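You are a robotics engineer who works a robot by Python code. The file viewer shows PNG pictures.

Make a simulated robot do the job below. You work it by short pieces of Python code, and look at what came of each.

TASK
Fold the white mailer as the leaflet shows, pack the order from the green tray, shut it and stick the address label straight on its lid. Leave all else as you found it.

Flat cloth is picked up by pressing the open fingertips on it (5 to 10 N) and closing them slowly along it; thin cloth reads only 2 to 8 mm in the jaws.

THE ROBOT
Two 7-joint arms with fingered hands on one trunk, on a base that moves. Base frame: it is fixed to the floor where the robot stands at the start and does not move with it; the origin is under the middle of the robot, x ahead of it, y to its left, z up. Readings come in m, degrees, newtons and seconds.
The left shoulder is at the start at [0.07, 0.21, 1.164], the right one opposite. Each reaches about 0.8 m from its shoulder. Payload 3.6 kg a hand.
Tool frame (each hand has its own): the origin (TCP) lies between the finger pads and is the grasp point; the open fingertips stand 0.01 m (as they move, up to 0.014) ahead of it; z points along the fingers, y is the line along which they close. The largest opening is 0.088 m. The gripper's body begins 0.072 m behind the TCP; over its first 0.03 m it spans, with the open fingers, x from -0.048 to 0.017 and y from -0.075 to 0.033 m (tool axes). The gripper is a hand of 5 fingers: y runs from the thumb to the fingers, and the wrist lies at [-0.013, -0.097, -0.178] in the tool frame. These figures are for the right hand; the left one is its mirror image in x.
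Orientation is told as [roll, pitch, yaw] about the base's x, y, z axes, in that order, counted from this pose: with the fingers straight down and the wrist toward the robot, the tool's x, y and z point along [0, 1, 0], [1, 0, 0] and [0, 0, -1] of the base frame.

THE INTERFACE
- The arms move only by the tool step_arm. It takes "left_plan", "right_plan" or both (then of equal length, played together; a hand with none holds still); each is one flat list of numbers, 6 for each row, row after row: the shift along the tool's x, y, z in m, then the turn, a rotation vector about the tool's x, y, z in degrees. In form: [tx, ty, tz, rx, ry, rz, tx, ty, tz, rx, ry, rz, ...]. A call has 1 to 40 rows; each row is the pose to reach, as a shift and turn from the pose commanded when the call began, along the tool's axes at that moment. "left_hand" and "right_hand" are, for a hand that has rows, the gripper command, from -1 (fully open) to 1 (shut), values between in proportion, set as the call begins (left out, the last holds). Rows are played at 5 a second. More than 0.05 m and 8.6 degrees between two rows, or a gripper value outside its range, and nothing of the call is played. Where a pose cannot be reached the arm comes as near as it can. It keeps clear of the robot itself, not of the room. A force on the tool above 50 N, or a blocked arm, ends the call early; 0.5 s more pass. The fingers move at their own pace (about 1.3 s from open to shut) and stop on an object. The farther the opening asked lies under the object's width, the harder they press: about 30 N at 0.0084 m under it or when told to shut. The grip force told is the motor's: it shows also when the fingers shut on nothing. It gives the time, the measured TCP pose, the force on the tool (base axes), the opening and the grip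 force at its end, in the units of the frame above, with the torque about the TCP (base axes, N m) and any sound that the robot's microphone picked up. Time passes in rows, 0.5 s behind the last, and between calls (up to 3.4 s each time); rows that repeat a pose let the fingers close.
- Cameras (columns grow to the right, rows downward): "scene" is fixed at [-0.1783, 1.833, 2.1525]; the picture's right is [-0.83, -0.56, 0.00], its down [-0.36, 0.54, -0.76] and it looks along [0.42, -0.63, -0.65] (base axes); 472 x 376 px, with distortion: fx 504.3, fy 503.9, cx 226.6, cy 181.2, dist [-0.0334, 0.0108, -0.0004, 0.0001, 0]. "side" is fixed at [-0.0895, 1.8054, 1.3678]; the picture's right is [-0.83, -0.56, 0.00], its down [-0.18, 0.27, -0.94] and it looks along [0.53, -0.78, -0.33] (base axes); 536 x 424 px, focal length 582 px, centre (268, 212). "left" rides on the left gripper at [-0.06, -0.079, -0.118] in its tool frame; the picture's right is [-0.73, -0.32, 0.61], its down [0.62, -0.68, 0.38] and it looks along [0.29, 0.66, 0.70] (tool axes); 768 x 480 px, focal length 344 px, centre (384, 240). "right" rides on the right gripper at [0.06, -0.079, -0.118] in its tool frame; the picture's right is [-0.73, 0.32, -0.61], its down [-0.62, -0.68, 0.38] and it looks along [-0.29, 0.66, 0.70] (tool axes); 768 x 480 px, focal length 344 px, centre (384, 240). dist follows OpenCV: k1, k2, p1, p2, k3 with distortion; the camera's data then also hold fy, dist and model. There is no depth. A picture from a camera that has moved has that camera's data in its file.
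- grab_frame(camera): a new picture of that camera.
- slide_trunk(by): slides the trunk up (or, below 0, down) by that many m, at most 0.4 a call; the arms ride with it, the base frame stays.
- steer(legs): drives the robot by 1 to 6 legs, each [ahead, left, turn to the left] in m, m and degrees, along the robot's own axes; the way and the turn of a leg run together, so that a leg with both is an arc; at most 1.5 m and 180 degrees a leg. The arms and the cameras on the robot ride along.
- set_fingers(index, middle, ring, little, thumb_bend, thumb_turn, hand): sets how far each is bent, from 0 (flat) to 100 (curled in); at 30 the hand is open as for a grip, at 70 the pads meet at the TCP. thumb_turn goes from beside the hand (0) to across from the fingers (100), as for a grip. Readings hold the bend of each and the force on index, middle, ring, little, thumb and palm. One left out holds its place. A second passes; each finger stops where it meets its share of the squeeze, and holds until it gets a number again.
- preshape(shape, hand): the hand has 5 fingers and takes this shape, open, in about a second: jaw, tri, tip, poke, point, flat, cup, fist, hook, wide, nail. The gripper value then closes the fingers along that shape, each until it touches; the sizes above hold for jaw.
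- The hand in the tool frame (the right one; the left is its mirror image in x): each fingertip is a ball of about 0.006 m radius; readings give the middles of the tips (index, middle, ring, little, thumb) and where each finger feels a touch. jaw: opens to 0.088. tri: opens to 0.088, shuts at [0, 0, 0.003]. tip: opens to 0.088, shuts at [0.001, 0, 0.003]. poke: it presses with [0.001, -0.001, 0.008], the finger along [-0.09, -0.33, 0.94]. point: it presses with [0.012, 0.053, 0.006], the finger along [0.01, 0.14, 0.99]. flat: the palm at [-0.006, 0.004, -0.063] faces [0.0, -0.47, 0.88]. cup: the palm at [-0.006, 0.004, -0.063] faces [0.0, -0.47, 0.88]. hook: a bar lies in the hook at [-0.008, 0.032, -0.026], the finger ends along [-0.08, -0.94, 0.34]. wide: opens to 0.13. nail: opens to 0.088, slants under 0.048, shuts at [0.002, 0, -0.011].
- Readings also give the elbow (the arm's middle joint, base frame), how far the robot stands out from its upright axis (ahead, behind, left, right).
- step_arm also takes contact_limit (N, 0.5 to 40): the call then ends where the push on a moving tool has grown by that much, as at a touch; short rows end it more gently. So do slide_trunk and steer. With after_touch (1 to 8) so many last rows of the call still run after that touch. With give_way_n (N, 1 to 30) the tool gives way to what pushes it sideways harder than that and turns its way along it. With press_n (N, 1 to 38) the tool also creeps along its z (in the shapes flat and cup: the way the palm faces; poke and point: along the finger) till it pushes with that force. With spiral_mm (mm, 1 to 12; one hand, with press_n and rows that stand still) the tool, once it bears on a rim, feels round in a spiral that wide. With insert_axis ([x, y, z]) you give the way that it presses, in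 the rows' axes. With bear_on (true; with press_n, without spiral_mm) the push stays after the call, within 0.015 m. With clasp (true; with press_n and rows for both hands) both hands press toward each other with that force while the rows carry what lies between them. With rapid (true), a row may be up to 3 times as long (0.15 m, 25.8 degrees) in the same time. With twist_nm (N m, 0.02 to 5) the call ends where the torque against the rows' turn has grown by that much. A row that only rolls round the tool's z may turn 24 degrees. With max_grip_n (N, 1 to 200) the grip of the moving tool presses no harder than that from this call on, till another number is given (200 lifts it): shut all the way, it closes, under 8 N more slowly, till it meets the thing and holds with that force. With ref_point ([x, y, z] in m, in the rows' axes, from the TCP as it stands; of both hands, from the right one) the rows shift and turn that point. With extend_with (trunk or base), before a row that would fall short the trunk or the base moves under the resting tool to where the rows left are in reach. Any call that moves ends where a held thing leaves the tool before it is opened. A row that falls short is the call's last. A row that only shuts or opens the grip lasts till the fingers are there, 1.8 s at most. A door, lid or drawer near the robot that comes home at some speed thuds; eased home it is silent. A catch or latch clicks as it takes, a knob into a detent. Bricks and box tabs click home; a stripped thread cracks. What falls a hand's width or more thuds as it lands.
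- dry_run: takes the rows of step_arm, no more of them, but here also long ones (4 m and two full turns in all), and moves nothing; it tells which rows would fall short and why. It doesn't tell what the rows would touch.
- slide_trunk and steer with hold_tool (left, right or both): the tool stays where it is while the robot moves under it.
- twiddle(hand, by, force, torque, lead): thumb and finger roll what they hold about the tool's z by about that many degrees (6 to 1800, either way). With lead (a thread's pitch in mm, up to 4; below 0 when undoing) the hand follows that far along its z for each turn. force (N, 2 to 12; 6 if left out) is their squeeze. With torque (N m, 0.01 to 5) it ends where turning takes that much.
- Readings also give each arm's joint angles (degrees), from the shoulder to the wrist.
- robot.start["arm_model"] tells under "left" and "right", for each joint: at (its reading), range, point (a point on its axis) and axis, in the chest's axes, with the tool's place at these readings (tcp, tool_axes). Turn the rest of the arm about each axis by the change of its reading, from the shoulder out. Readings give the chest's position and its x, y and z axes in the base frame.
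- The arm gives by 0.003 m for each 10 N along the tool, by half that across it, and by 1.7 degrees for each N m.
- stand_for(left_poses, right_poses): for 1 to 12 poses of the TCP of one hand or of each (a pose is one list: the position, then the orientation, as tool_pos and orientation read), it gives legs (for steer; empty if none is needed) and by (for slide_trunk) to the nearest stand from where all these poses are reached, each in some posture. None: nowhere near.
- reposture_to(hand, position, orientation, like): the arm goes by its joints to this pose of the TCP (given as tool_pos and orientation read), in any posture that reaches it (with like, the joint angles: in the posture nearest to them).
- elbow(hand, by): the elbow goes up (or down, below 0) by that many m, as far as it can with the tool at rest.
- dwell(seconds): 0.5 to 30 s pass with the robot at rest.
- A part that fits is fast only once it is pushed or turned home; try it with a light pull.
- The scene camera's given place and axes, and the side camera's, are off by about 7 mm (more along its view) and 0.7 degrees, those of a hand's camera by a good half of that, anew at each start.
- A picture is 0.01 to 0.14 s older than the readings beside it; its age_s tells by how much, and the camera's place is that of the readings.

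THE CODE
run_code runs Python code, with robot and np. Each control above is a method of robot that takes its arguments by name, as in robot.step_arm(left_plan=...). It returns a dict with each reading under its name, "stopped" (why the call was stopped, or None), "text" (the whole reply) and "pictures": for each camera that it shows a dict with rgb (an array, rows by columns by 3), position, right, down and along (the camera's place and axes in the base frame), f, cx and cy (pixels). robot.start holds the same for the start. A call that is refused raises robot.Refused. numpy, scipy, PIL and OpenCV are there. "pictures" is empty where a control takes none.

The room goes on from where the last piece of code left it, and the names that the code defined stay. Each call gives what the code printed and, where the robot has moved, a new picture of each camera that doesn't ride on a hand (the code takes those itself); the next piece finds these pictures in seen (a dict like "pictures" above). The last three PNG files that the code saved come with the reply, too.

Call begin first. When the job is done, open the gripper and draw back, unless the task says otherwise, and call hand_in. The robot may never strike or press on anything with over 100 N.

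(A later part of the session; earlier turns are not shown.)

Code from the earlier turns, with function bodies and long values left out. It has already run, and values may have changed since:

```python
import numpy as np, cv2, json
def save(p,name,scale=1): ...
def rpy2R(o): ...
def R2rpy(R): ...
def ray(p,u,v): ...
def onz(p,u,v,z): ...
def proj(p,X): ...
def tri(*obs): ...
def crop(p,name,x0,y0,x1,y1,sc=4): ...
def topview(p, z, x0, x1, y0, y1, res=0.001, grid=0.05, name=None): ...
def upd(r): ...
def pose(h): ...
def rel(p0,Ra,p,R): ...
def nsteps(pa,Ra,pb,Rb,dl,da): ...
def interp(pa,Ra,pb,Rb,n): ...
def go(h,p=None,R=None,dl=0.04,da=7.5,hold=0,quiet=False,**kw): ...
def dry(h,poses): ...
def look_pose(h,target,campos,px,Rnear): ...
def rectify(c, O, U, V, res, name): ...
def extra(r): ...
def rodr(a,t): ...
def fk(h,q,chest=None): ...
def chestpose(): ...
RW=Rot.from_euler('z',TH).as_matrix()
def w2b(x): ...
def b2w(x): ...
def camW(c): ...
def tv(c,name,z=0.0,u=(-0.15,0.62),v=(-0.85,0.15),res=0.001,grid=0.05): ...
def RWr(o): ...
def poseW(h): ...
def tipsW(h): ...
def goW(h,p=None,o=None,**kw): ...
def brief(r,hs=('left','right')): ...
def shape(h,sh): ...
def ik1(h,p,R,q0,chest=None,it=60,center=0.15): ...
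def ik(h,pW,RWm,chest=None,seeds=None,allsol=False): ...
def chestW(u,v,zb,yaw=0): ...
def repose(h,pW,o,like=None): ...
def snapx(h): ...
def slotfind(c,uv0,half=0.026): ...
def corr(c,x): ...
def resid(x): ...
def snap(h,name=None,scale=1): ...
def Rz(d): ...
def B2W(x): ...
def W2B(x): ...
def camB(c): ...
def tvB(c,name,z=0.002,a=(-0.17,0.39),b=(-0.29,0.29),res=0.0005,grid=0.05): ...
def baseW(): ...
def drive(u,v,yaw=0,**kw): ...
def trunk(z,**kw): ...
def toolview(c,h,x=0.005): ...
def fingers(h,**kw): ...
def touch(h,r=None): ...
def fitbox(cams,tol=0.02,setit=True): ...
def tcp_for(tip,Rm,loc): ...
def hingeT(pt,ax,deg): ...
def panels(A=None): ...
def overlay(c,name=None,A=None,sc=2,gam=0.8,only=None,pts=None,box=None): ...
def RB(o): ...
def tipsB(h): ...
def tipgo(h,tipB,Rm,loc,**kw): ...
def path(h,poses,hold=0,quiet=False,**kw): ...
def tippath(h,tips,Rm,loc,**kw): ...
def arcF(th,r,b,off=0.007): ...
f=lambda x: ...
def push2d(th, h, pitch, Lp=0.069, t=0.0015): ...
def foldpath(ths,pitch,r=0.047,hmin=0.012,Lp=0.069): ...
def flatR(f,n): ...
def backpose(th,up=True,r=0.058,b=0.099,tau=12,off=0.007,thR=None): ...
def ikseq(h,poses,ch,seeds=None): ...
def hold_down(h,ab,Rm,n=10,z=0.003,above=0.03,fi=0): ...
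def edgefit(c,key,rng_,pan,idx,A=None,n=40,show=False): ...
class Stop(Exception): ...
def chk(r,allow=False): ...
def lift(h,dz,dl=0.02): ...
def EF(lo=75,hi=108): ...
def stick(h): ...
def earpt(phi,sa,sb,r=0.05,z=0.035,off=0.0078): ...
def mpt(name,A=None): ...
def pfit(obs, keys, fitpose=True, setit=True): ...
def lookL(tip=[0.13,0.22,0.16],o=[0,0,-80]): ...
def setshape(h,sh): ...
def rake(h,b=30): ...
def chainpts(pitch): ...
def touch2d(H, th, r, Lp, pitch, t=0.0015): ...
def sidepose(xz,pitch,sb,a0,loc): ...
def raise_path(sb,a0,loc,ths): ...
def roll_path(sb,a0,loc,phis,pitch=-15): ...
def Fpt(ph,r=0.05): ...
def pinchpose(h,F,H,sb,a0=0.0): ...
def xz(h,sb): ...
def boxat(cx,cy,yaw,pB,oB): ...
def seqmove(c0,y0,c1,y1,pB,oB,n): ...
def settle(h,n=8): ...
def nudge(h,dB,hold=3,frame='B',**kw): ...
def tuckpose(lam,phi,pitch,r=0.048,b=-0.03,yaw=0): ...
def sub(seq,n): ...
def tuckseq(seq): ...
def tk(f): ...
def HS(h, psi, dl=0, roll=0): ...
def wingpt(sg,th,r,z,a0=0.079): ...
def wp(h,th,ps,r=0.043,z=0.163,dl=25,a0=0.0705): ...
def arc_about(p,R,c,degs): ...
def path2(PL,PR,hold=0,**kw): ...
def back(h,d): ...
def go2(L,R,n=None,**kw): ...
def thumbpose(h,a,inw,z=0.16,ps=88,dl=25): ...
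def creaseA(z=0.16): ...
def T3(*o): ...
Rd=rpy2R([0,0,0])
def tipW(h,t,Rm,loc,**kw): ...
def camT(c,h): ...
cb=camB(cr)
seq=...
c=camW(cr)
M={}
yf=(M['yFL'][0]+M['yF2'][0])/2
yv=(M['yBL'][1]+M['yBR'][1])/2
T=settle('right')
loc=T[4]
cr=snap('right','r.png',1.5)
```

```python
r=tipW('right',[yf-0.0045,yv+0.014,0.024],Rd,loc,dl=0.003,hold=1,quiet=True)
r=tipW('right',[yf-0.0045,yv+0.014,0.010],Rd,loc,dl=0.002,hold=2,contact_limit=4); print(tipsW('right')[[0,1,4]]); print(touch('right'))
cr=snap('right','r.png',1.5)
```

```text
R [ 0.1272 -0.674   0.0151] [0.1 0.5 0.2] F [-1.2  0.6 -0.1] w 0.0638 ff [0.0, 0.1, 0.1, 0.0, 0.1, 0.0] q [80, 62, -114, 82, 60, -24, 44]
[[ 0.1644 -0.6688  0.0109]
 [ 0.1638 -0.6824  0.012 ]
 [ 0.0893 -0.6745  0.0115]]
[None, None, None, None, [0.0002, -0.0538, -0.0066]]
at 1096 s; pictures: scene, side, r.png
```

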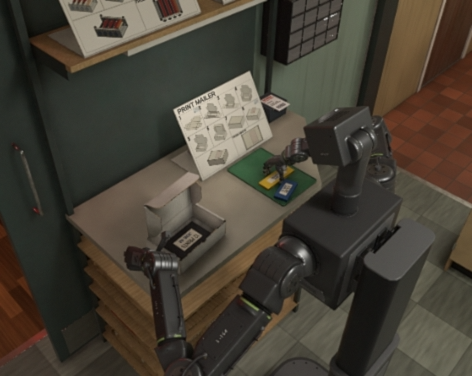

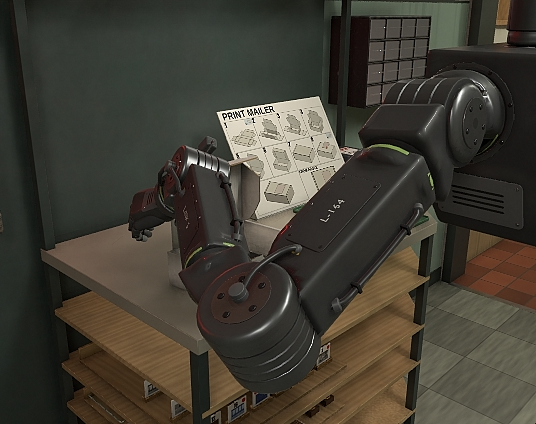

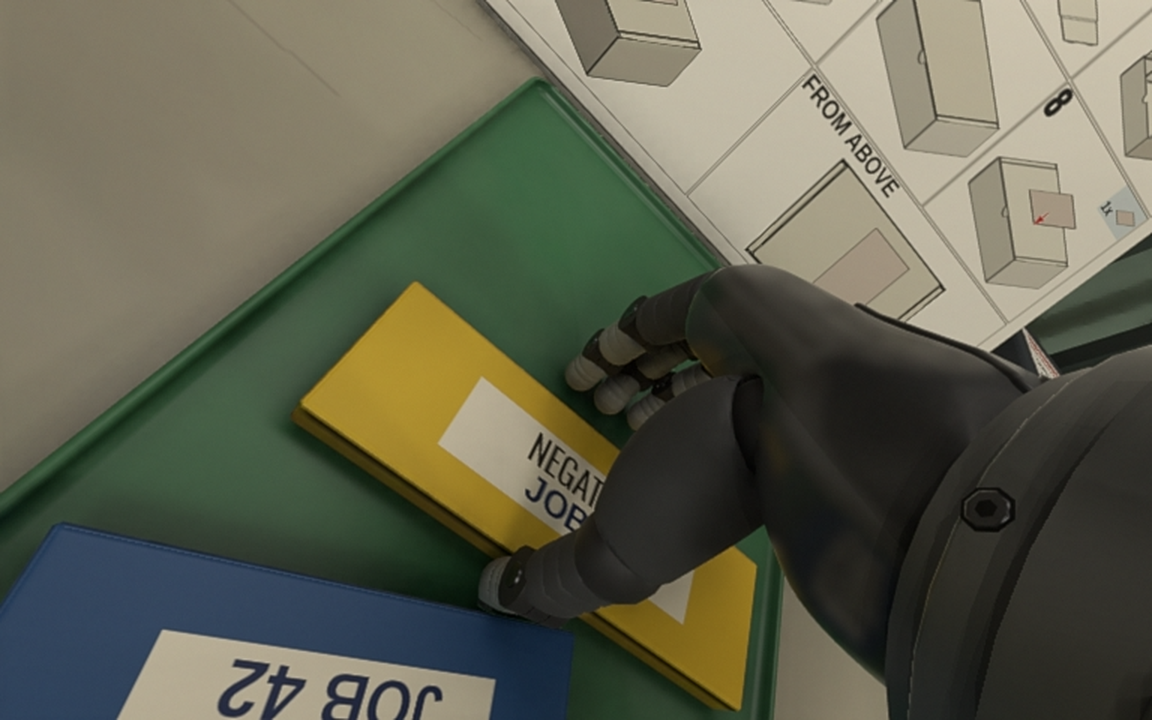

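```python
r=nudge('right',[0,0,-0.0015],frame='W',hold=1,quiet=True)
r=goW('right',hold=9,right_hand=1,max_grip_n=12); print(tipsW('right')[[0,1,2,4]]); print(touch('right'))
r=nudge('right',[0.002,0,0.022],frame='W',dl=0.005,hold=3); print(touch('right'))
cr=snap('right','r.png',2)
```

```text
R [ 0.1282 -0.6735  0.0142] [0.2 0.3 0.1] F [0.3 0.5 1.4] w 0.0433 ff [7.5, 4.6, 2.1, 0.0, 12.0, 0.0] q [79, 62, -114, 81, 59, -24, 45]
[[ 0.1553 -0.6694  0.011 ]
 [ 0.1552 -0.6828  0.0114]
 [ 0.1545 -0.6962  0.0142]
 [ 0.0968 -0.6724  0.0127]]
[[0.0059, 0.024, 0.0052], [-0.0076, 0.024, 0.0054], [-0.0226, 0.0221, 0.0002], None, [0.0011, -0.0268, 0.0012]]
R [ 0.1282 -0.6727  0.0339] [0.1 0.4 0.1] F [ 0.4 -0.1 -0.4] w 0.0431 ff [6.9, 3.5, 2.1, 0.1, 12.5, 0.0] q [82, 64, -114, 84, 62, -27, 42]
[[0.0057, 0.0238, 0.0034], [-0.0082, 0.0229, 0.0035], [-0.0232, 0.0216, -0.0002], None, [-0.0002, -0.0263, 0.0015]]
at 1101 s; pictures: scene, side, r.png
```

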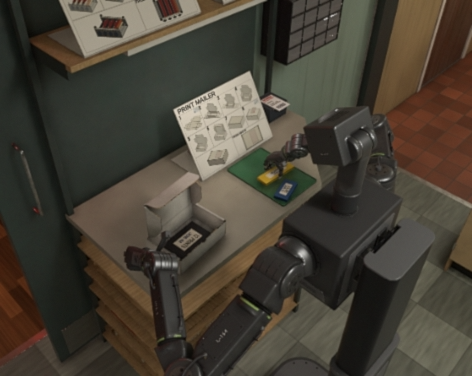

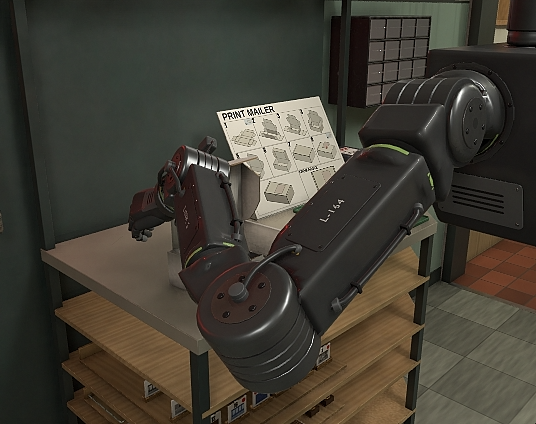

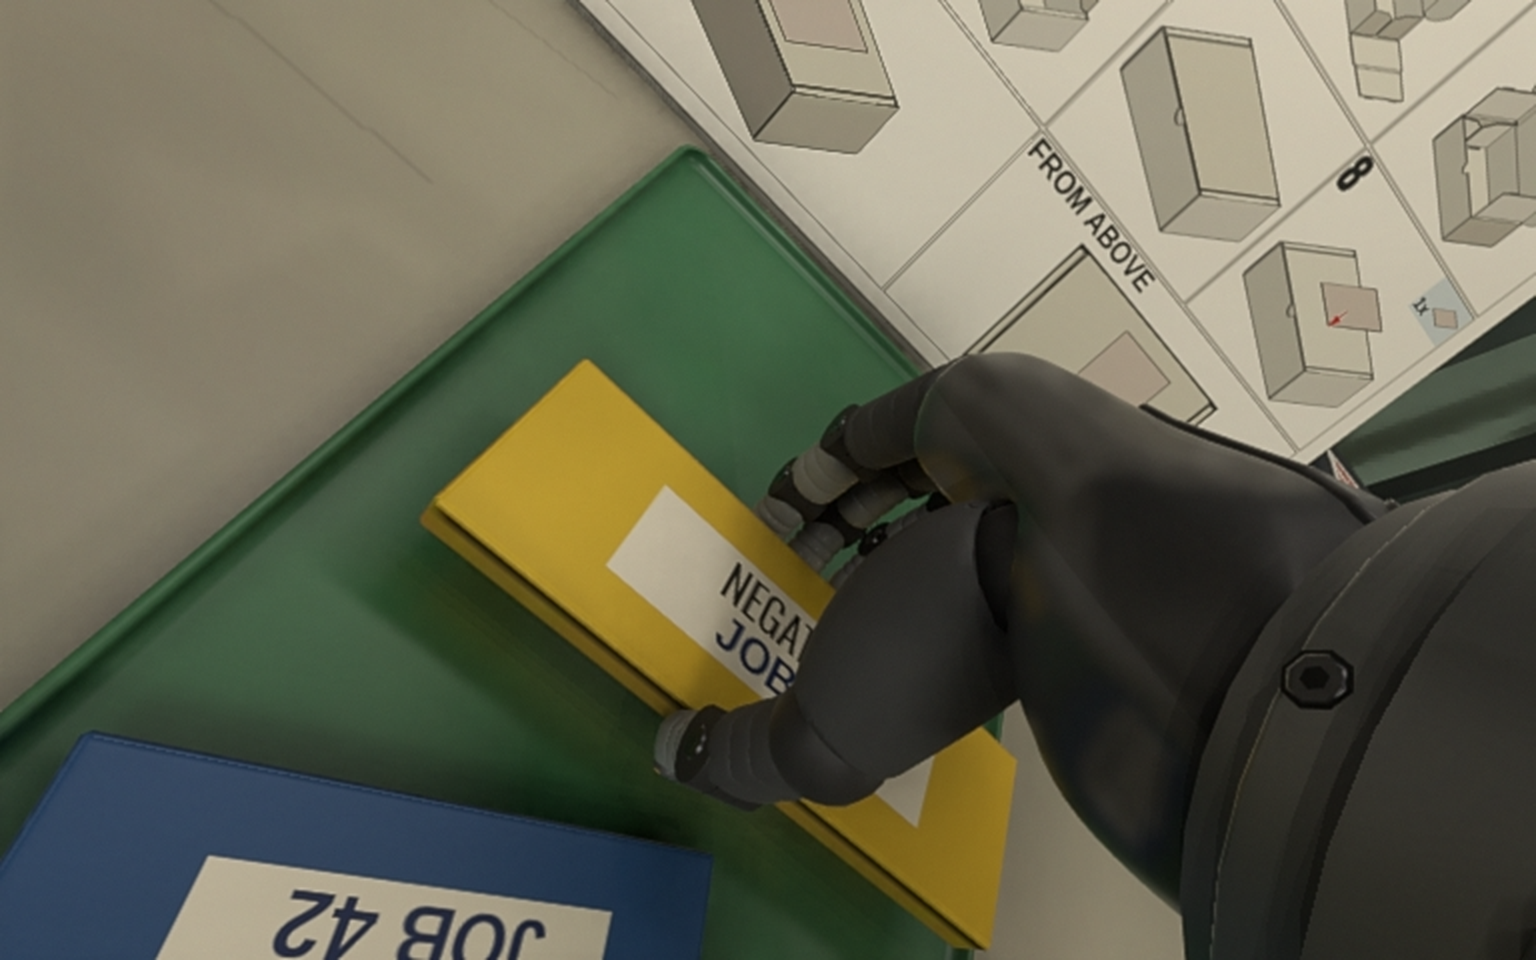

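```python
def item_in_tool(c,px,z,h='right'):
    ct=camT(c,h); X=np.array([onz(ct,u/2,v/2,z) for u,v in px]); print(np.round(X,4))
    ce=X.mean(0); d=(X[0]+X[1])/2-(X[2]+X[3])/2; ang=np.degrees(np.arctan2(d[1],d[0])); print('centre',np.round(ce,4),'ang',round(ang,1),'len',np.linalg.norm(d)); return ce,ang
ce,ang=item_in_tool(cr,[(587,359),(436,496),(990,948),(1017,760)],0.0)
def carry_place(ce,ang,ab,ztop):
    # tool z is down: a turn by +ang about tool z is -ang in yaw
    Rp=RB([0,0,ang]); off=Rp@np.r_[ce[:2],0]
    P=lambda a,b,z: B2W([a,b,z])-off
    seq=[(poseW('right')[0]*[1,1,0]+[0,0,0.10],poseW('right')[1]),(np.array([0.08,-0.50,0.11]),rpy2R([0,-4,4])),(P(-0.05,-0.13,0.103),RB([0,-5,ang])),(P(-0.04,ab[1],0.099),RB([0,-3,ang])),(P(ab[0],ab[1],0.094),Rp)]
    d=dry('right',[(w2b(p),RW@R) for p,R in seq])['text']; assert d.startswith('every'),d
    r=chk(path('right',sub([poseW('right')]+seq,4),hold=1)); print(touch('right'))
    r=goW('right',P(ab[0],ab[1],ztop+0.015),Rp,dl=0.01,hold=1)
    r=goW('right',P(ab[0],ab[1],ztop-0.006),Rp,dl=0.002,contact_limit=2.5); print(touch('right'))
carry_place(ce,ang,(0.0,-0.001),0.030)
cr=snap('right'); overlay(cr,'o.png',sc=2,only=['lid','WL','K','F','L'],gam=0.6);
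```

```text
[[ 0.0643  0.0265  0.    ]
 [ 0.068  -0.0226  0.    ]
 [-0.095  -0.033   0.    ]
 [-0.0984  0.0167  0.    ]]
centre [-0.0153 -0.0031  0.    ] ang 3.6 len 0.1631513817660549
R [ 0.1202 -0.1993  0.0949] [ 0.2 -0.1  9. ] F [-0.4 -0.8 -0.2] w 0.0421 ff [6.6, 3.6, 1.3, 0.0, 11.7, 0.0] q [81, 8, -102, 84, 44, -66, 82]
[[0.0051, 0.024, 0.0038], [-0.0087, 0.0227, 0.0032], [-0.0229, 0.0213, -0.0004], None, [0.0005, -0.0268, 0.0025]]
R [ 0.1169 -0.1957  0.0436] [-0.3 -0.2  8.9] F [ 0.  -0.1 -1.4] w 0.0424 ff [6.4, 3.7, 1.3, 0.0, 11.8, 0.0] q [76, 6, -105, 79, 40, -63, 84]
R [ 0.1171 -0.1996  0.0305] [0.  0.2 9.3] F [-0.6 -0.9  1. ] w 0.0423 ff [7.3, 3.3, 1.7, 0.0, 12.6, 0.0] q [75, 6, -105, 77, 39, -61, 83]
  >> stopped in row 10 (right hand): the force on the tool changed by as much as was asked; the commanded pose now lies on the row's line, as far along as the tool got
[[0.0062, 0.0229, 0.0038], [-0.0091, 0.0221, 0.0029], [-0.0228, 0.0224, -0.0005], None, [0.0005, -0.026, 0.0028]]
at 1111 s; pictures: scene, side, o.png
```

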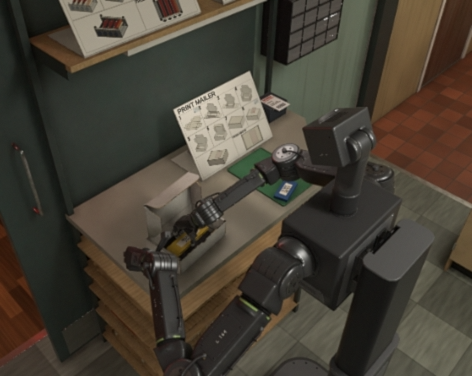

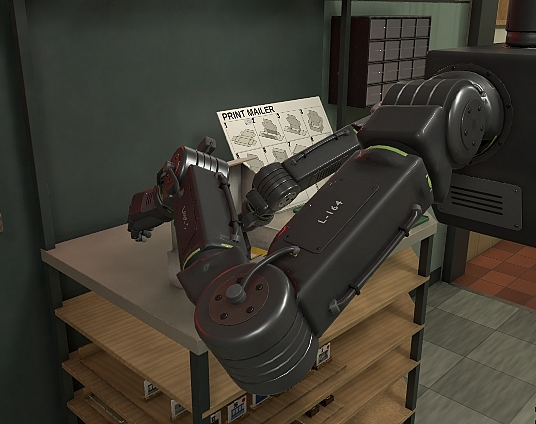

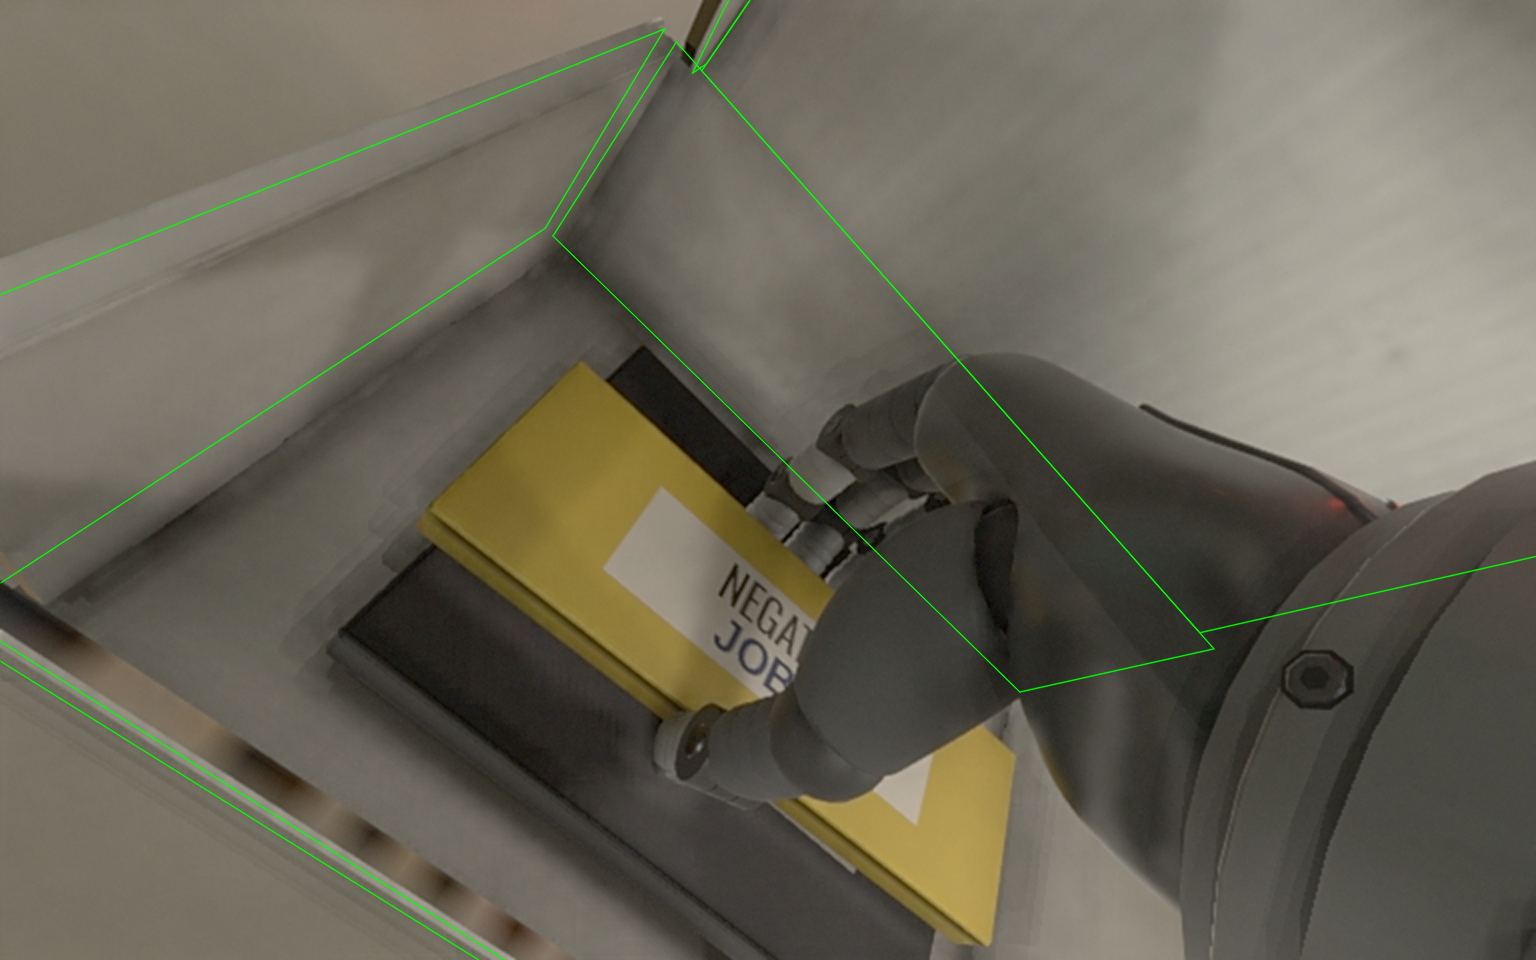

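```python
r=goW('right',hold=6,right_hand=-0.45); print(r['right_finger forces'])
r=nudge('right',[0,0,0.03],dl=0.01,hold=0,quiet=True)
r=goW('right',B2W([0.0,0.0,0.095]),RB([0,0,2]),dl=0.015,quiet=True)
r=goW('right',B2W([-0.045,-0.03,0.105]),RB([0,-4,3]),dl=0.02,hold=1)
cr=snap('right'); overlay(cr,'o.png',sc=2,only=['lid','WL','K','F','L'],gam=0.6)
seq=[(B2W([-0.06,-0.15,0.11]),RB([0,-6,1])),(np.array([0.07,-0.50,0.12]),rpy2R([0,-3,10])),(np.array([0.043,-0.655,0.08]),rpy2R([0,0,16.5]))]
r=chk(path('right',sub([poseW('right')]+seq,4),hold=2,right_hand=-0.62))
cr=snap('right','r.png',2)
```

```text
R [ 0.1171 -0.1995  0.0305] [0.  0.1 9.3] F [1.2 0.2 0.2] w 0.0656 ff [0.1, 0.1, 0.1, 0.1, 0.0, 0.0] q [75, 6, -105, 77, 39, -61, 83]
[0.1, 0.1, 0.1, 0.1, 0.0, 0.0]
R [ 0.0733 -0.2457  0.1084] [-0.1 -4.4  8.6] F [0.1 0.2 0.1] w 0.0656 ff [0.0, 0.1, 0.0, 0.0, 0.0, 0.1] q [85, 19, -105, 106, 37, -72, 93]
R [ 0.0442 -0.6552  0.0766] [ 0.1  0.1 16.5] F [-0.3 -0.8 -0.3] w 0.0729 ff [0.0, 0.1, 0.0, 0.0, 0.0, 0.1] q [91, 81, -117, 105, 70, -28, 18]
at 1121 s; pictures: scene, side, o.png, r.png
```

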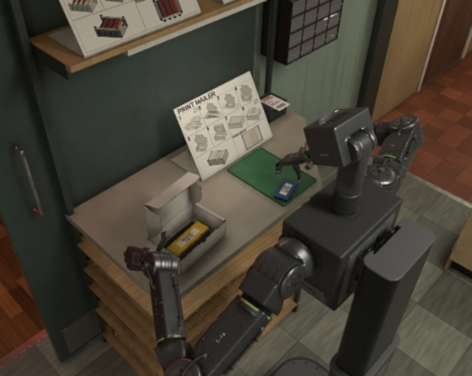

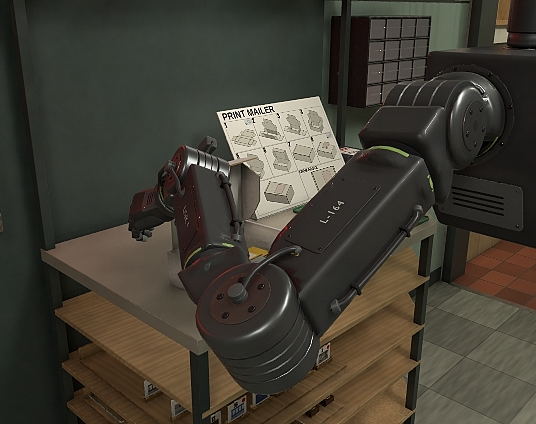

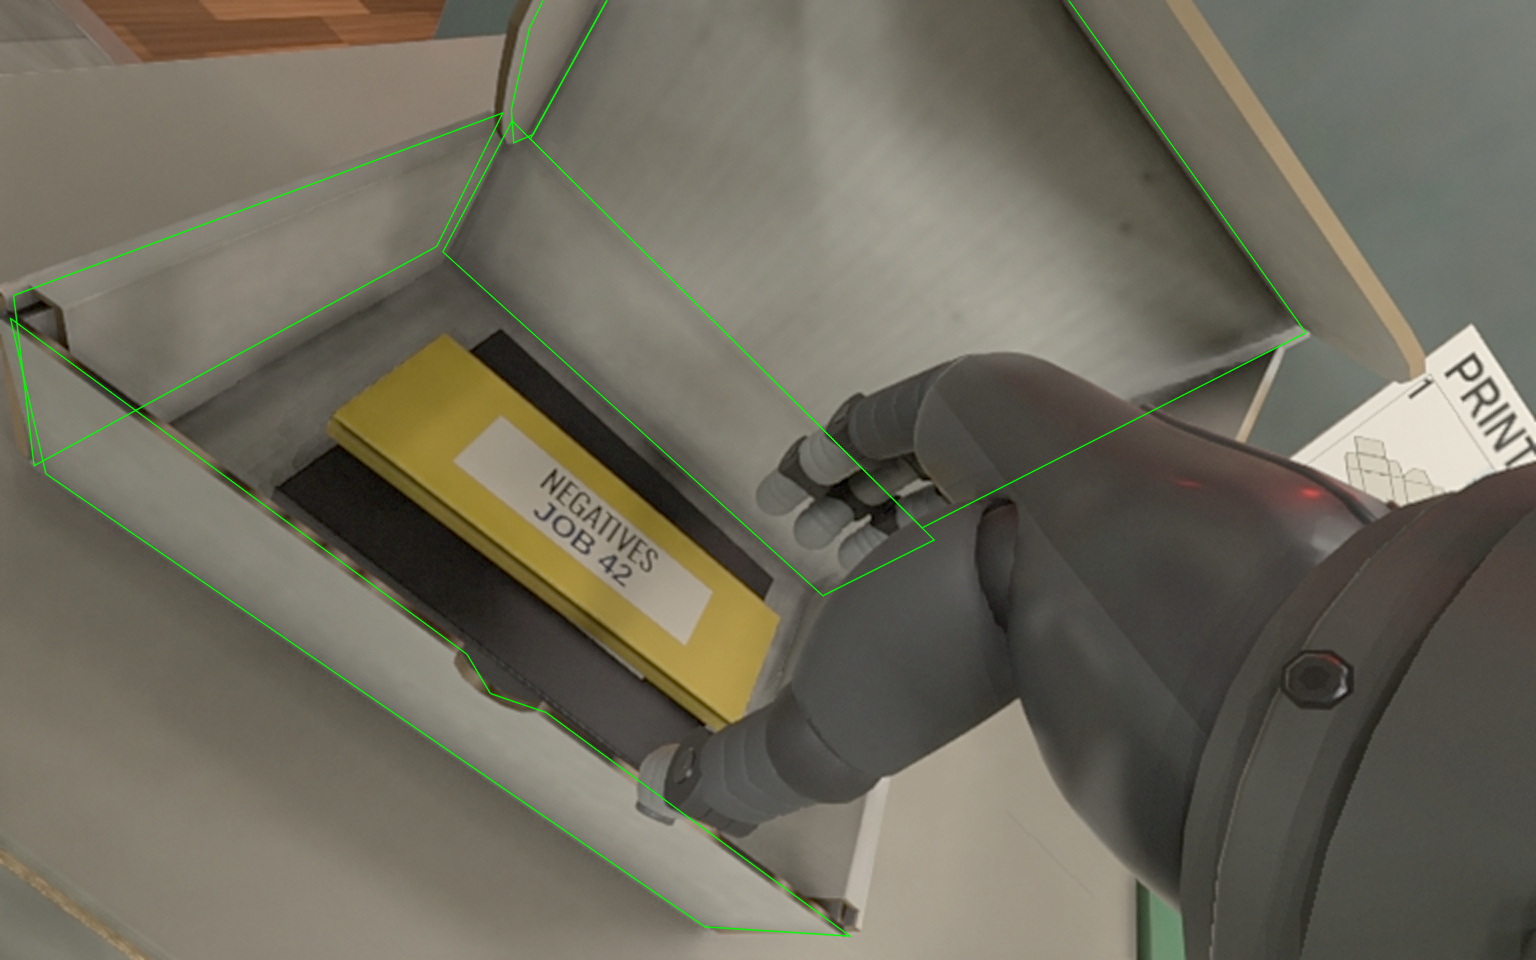

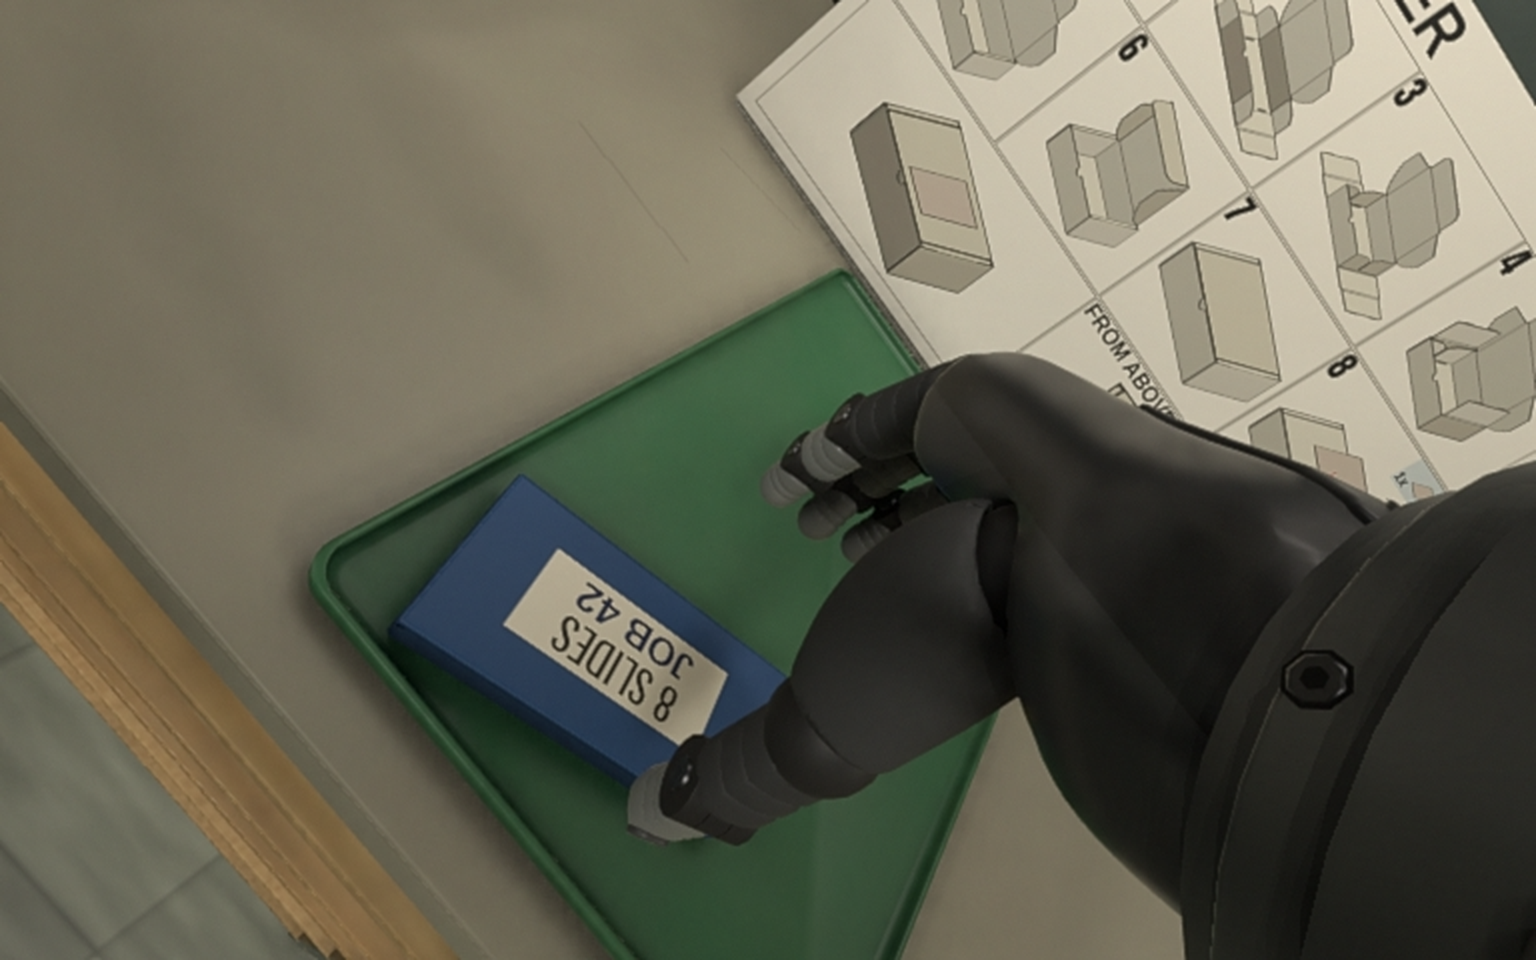

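```python
c=camW(cr); M={}
for n,(u,v),z in [('BL',(521,475),.0185),('FL',(397,623),.0185),('B2',(785,677),.0185),('F2',(630,770),.0185),('rim',(480,780),.010),('rim2',(600,925),.010)]:
    M[n]=onz(c,u/2,v/2,z); print(n,np.round(M[n],4))
d=(M['B2']-M['BL'])/np.linalg.norm(M['B2']-M['BL'])+(M['F2']-M['FL'])/np.linalg.norm(M['F2']-M['FL']); d/=np.linalg.norm(d)
cen=(M['BL']+M['FL'])/2+0.054*d; yw=np.degrees(np.arctan2(d[0],-d[1])); print(cen,yw)
Rb=rpy2R([0,0,yw])
r=goW('right',hold=4,right_hand=-0.5,quiet=True); T=settle('right')
tgt=cen+Rb@[0.002,0.003,0]
r=goW('right',[tgt[0],tgt[1],0.04],Rb,dl=0.015,hold=2); print(tipsW('right')[[0,1,4]])
r=goW('right',[tgt[0],tgt[1],0.0145],Rb,dl=0.003,hold=2,contact_limit=3); print(tipsW('right')[[0,1,4]])
cr=snap('right','r.png',1.5)
```

```text
BL [ 0.0522 -0.5928  0.0185]
FL [ 0.0013 -0.608   0.0185]
B2 [ 0.0828 -0.6962  0.0185]
F2 [ 0.0226 -0.6763  0.0185]
rim [-0.0045 -0.6512  0.01  ]
rim2 [-0.0047 -0.6997  0.01  ]
[ 0.0424 -0.6521  0.0185] 16.894085243112073
right [40.0, 40.0, 40.0, 40.0, 40.0, 99.0] [[0.005, 0.039, 0.004], [-0.009, 0.0389, 0.0035], [-0.022, 0.0386, 0.0003], [-0.0359, 0.0396, -0.0125], [-0.0003, -0.0404, 0.003]]
R [ 0.0449 -0.6511  0.0419] [ 0.   0.2 16.9] F [-0.2  0.9 -0.4] w 0.067 ff [0.0, 0.0, 0.0, 0.0, 0.0, 0.0] q [86, 78, -118, 102, 66, -23, 23]
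[[ 0.0808 -0.635   0.0378]
 [ 0.0848 -0.6484  0.0383]
 [ 0.0064 -0.6631  0.039 ]]
R [ 0.0436 -0.6471  0.0142] [ 0.   0.2 16.9] F [ 0.6  0.  -0.6] w 0.067 ff [0.0, 0.0, 0.0, 0.0, 0.9, 0.0] q [81, 75, -118, 99, 59, -19, 29]
[[ 0.0795 -0.6309  0.0101]
 [ 0.0834 -0.6444  0.0106]
 [ 0.0058 -0.6582  0.0122]]
at 1127 s; pictures: scene, side, r.png
```

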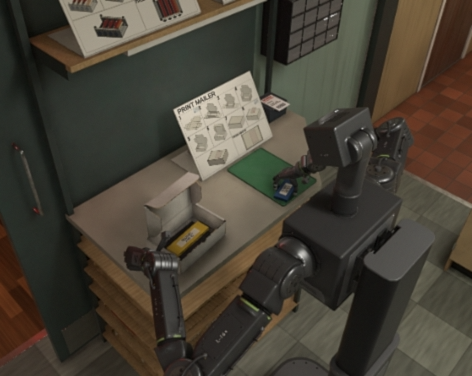

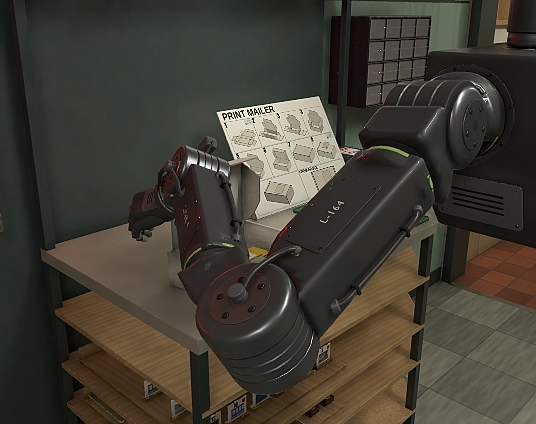

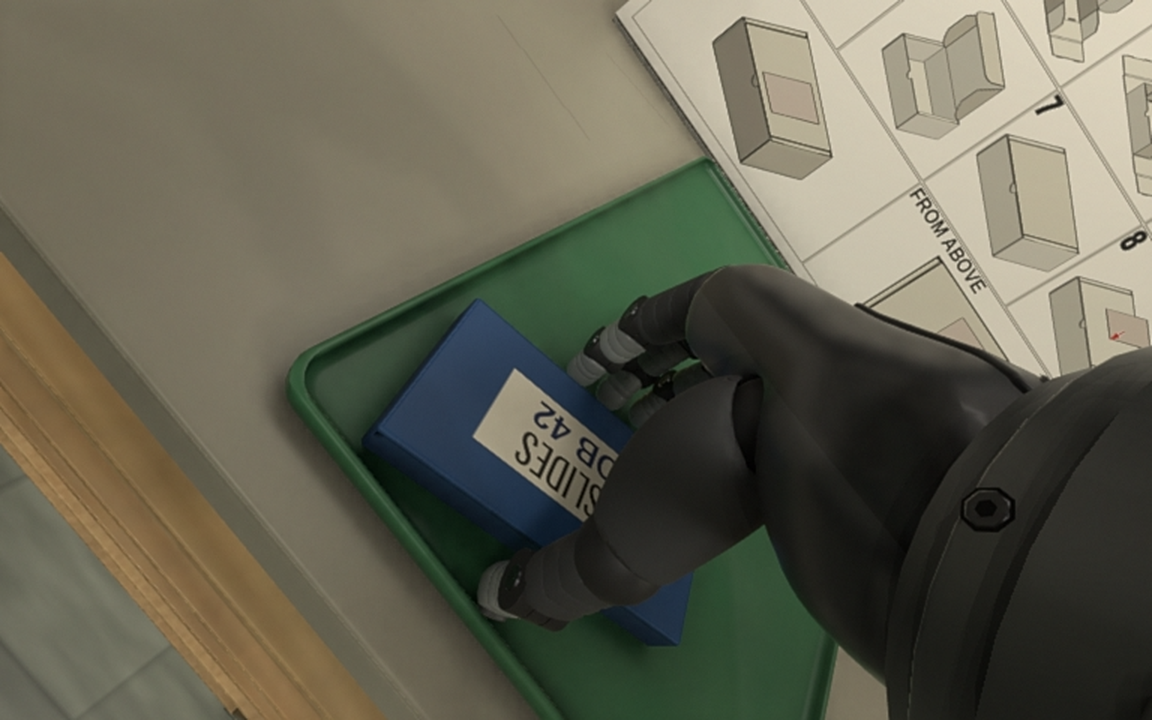

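```python
r=nudge('right',[0.001,0,0.001],frame='W',hold=1,quiet=True)
r=goW('right',hold=9,right_hand=1,max_grip_n=12); print(touch('right'))
r=nudge('right',[0.003,0,0.025],frame='W',dl=0.005,hold=3); print(touch('right'))
cr=snap('right','r.png',2)
```

```text
R [ 0.045  -0.6479  0.0168] [ 0.   0.2 16.9] F [-0.1 -0.3 -0.1] w 0.0481 ff [6.7, 3.5, 1.5, 0.1, 11.6, 0.1] q [81, 75, -118, 99, 60, -19, 28]
[[0.006, 0.0251, 0.0022], [-0.009, 0.0249, 0.0024], [-0.0222, 0.0239, 0.0004], None, [0.0006, -0.0292, 0.0026]]
R [ 0.0469 -0.6482  0.0405] [ 0.   0.2 16.8] F [0.7 1.2 0.1] w 0.0464 ff [6.8, 3.3, 1.7, 0.0, 11.8, 0.1] q [84, 77, -117, 102, 65, -23, 24]
[[0.0047, 0.0251, 0.0025], [-0.0094, 0.0246, 0.0026], [-0.0237, 0.0241, 0.0001], None, [-0.0001, -0.0293, 0.0011]]
at 1133 s; pictures: scene, side, r.png
```

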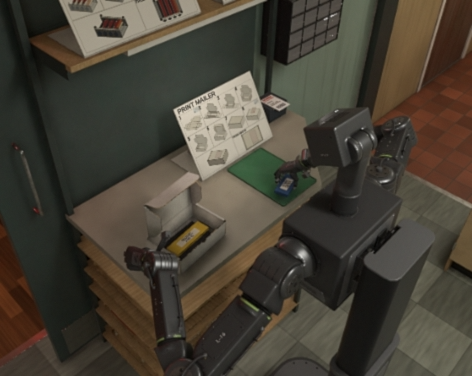

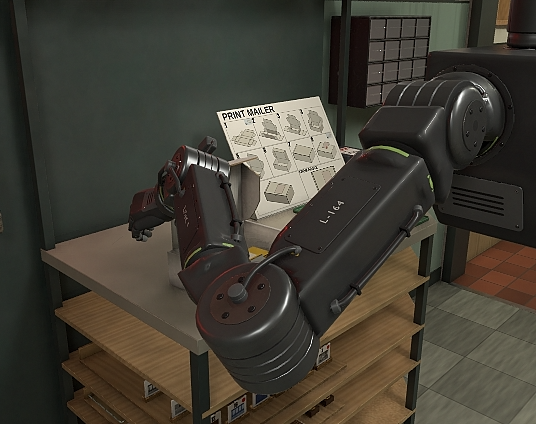

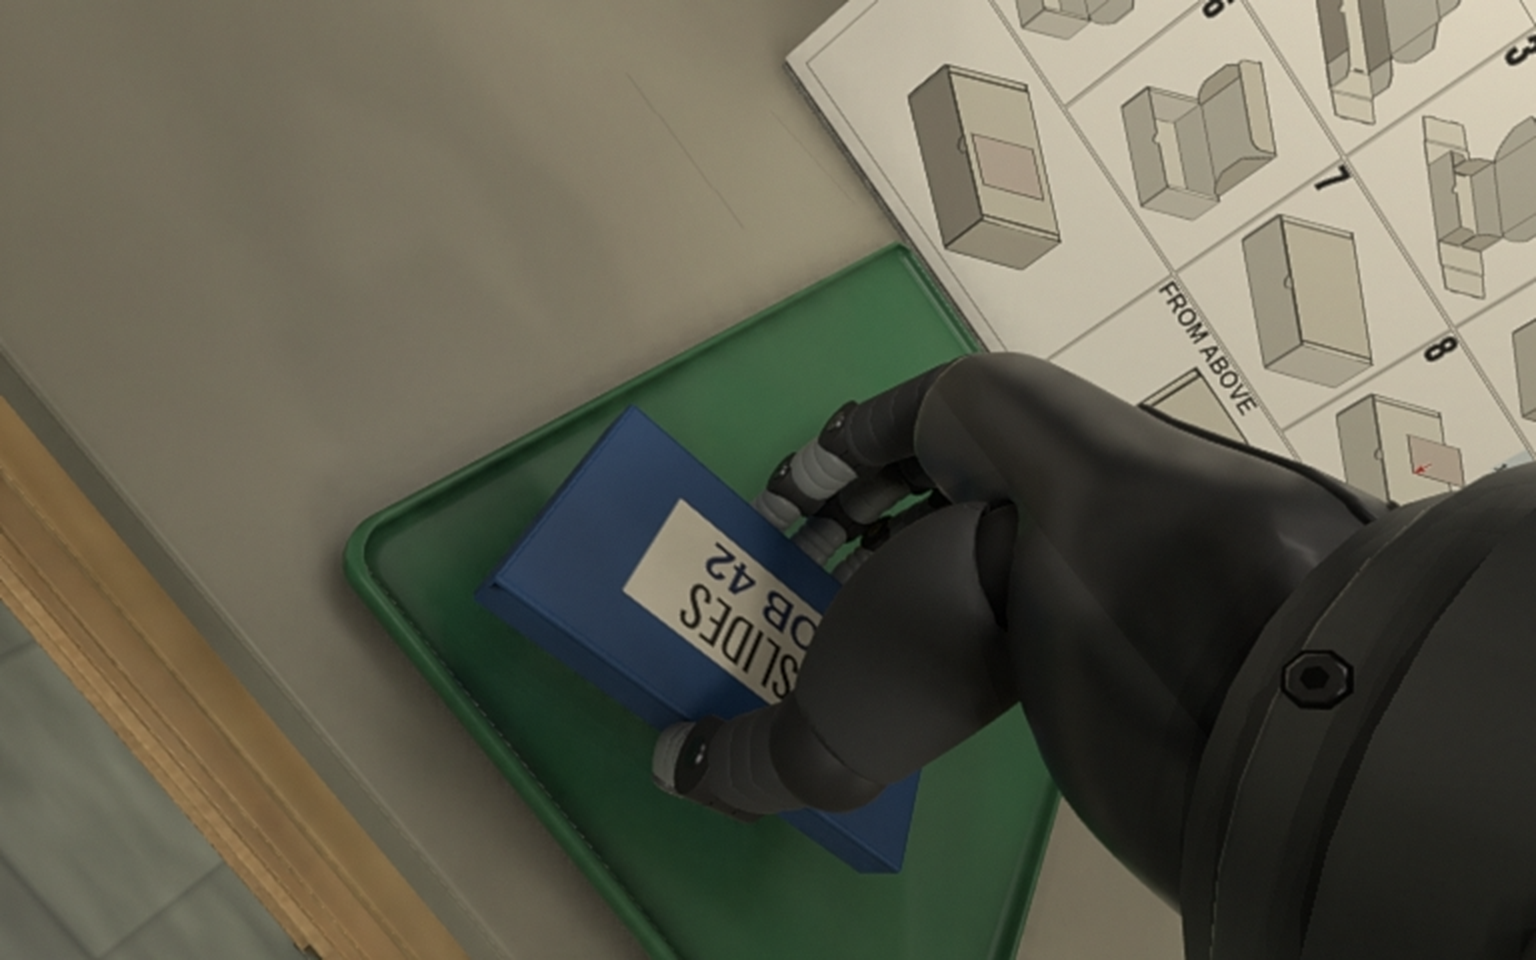

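```python
ct=camT(cr,'right'); X=np.array([onz(ct,u/2,v/2,-0.003) for u,v in [(634,405),(490,579),(901,869)]]); print(X)
ce=(X[0]+X[2])/2; d=X[1]-X[2]; ang=np.degrees(np.arctan2(d[1],d[0])); print(ce,ang)
carry_place(ce,ang,(0.001,-0.001),0.044)
cr=snap('right'); overlay(cr,'o1.png',sc=1.5,only=['lid','WL','K','F','L'],gam=0.6)
r=goW('right',hold=6,right_hand=-0.55); print(r['right_finger forces'])
r=nudge('right',[0,0,0.03],dl=0.01,hold=0,quiet=True)
r=goW('right',B2W([0.0,0.0,0.095]),RB([0,0,2]),dl=0.015,quiet=True)
r=goW('right',B2W([-0.045,-0.03,0.105]),RB([0,-4,3]),dl=0.02,hold=1)
cr=snap('right'); overlay(cr,'o.png',sc=2,only=['lid','WL','K','F','L'],gam=0.6);
```

```text
[[ 0.0492  0.0234 -0.003 ]
 [ 0.0509 -0.0304 -0.003 ]
 [-0.06   -0.0303 -0.003 ]]
[-0.0054 -0.0034 -0.003 ] -0.03209340974955069
R [ 0.1202 -0.2074  0.0921] [ 0.1 -0.3  5.7] F [-0.7 -0.8 -0.9] w 0.0461 ff [7.0, 3.1, 1.4, 0.0, 11.5, 0.1] q [85, 8, -107, 85, 47, -66, 87]
[[0.0044, 0.0252, 0.0033], [-0.0093, 0.0244, 0.0027], [-0.0233, 0.0241, 0.0004], None, [0.0, -0.0287, 0.0017]]
R [ 0.1197 -0.2098  0.0609] [-0.3  0.1  5.8] F [ 0.2  0.4 -0.1] w 0.0461 ff [7.0, 3.1, 1.4, 0.1, 11.5, 0.1] q [82, 7, -108, 82, 44, -64, 88]
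R [ 0.1206 -0.2073  0.0421] [-0.  -0.1  5.2] F [-0.5 -0.4  0.8] w 0.0461 ff [7.0, 3.2, 1.5, 0.1, 11.9, 0.1] q [79, 6, -108, 80, 42, -63, 88]
  >> stopped in row 12 (right hand): the force on the tool changed by as much as was asked; the commanded pose now lies on the row's line, as far along as the tool got
[[0.0045, 0.0249, 0.003], [-0.0091, 0.025, 0.0031], [-0.023, 0.0241, -0.0002], None, [-0.0001, -0.0291, 0.0017]]
R [ 0.1207 -0.2073  0.042 ] [-0.  -0.2  5.2] F [0.4 0.4 0.3] w 0.0663 ff [0.0, 0.0, 0.0, 0.2, 0.0, 0.1] q [79, 6, -108, 80, 42, -63, 89]
[0.0, 0.0, 0.0, 0.2, 0.0, 0.1]
R [ 0.0765 -0.2473  0.1053] [ 0.  -4.2  8.8] F [0.2 0.1 0.7] w 0.0663 ff [0.0, 0.0, 0.0, 0.0, 0.0, 0.1] q [86, 19, -107, 105, 38, -71, 93]
at 1148 s; pictures: scene, side, o1.png, o.png
```

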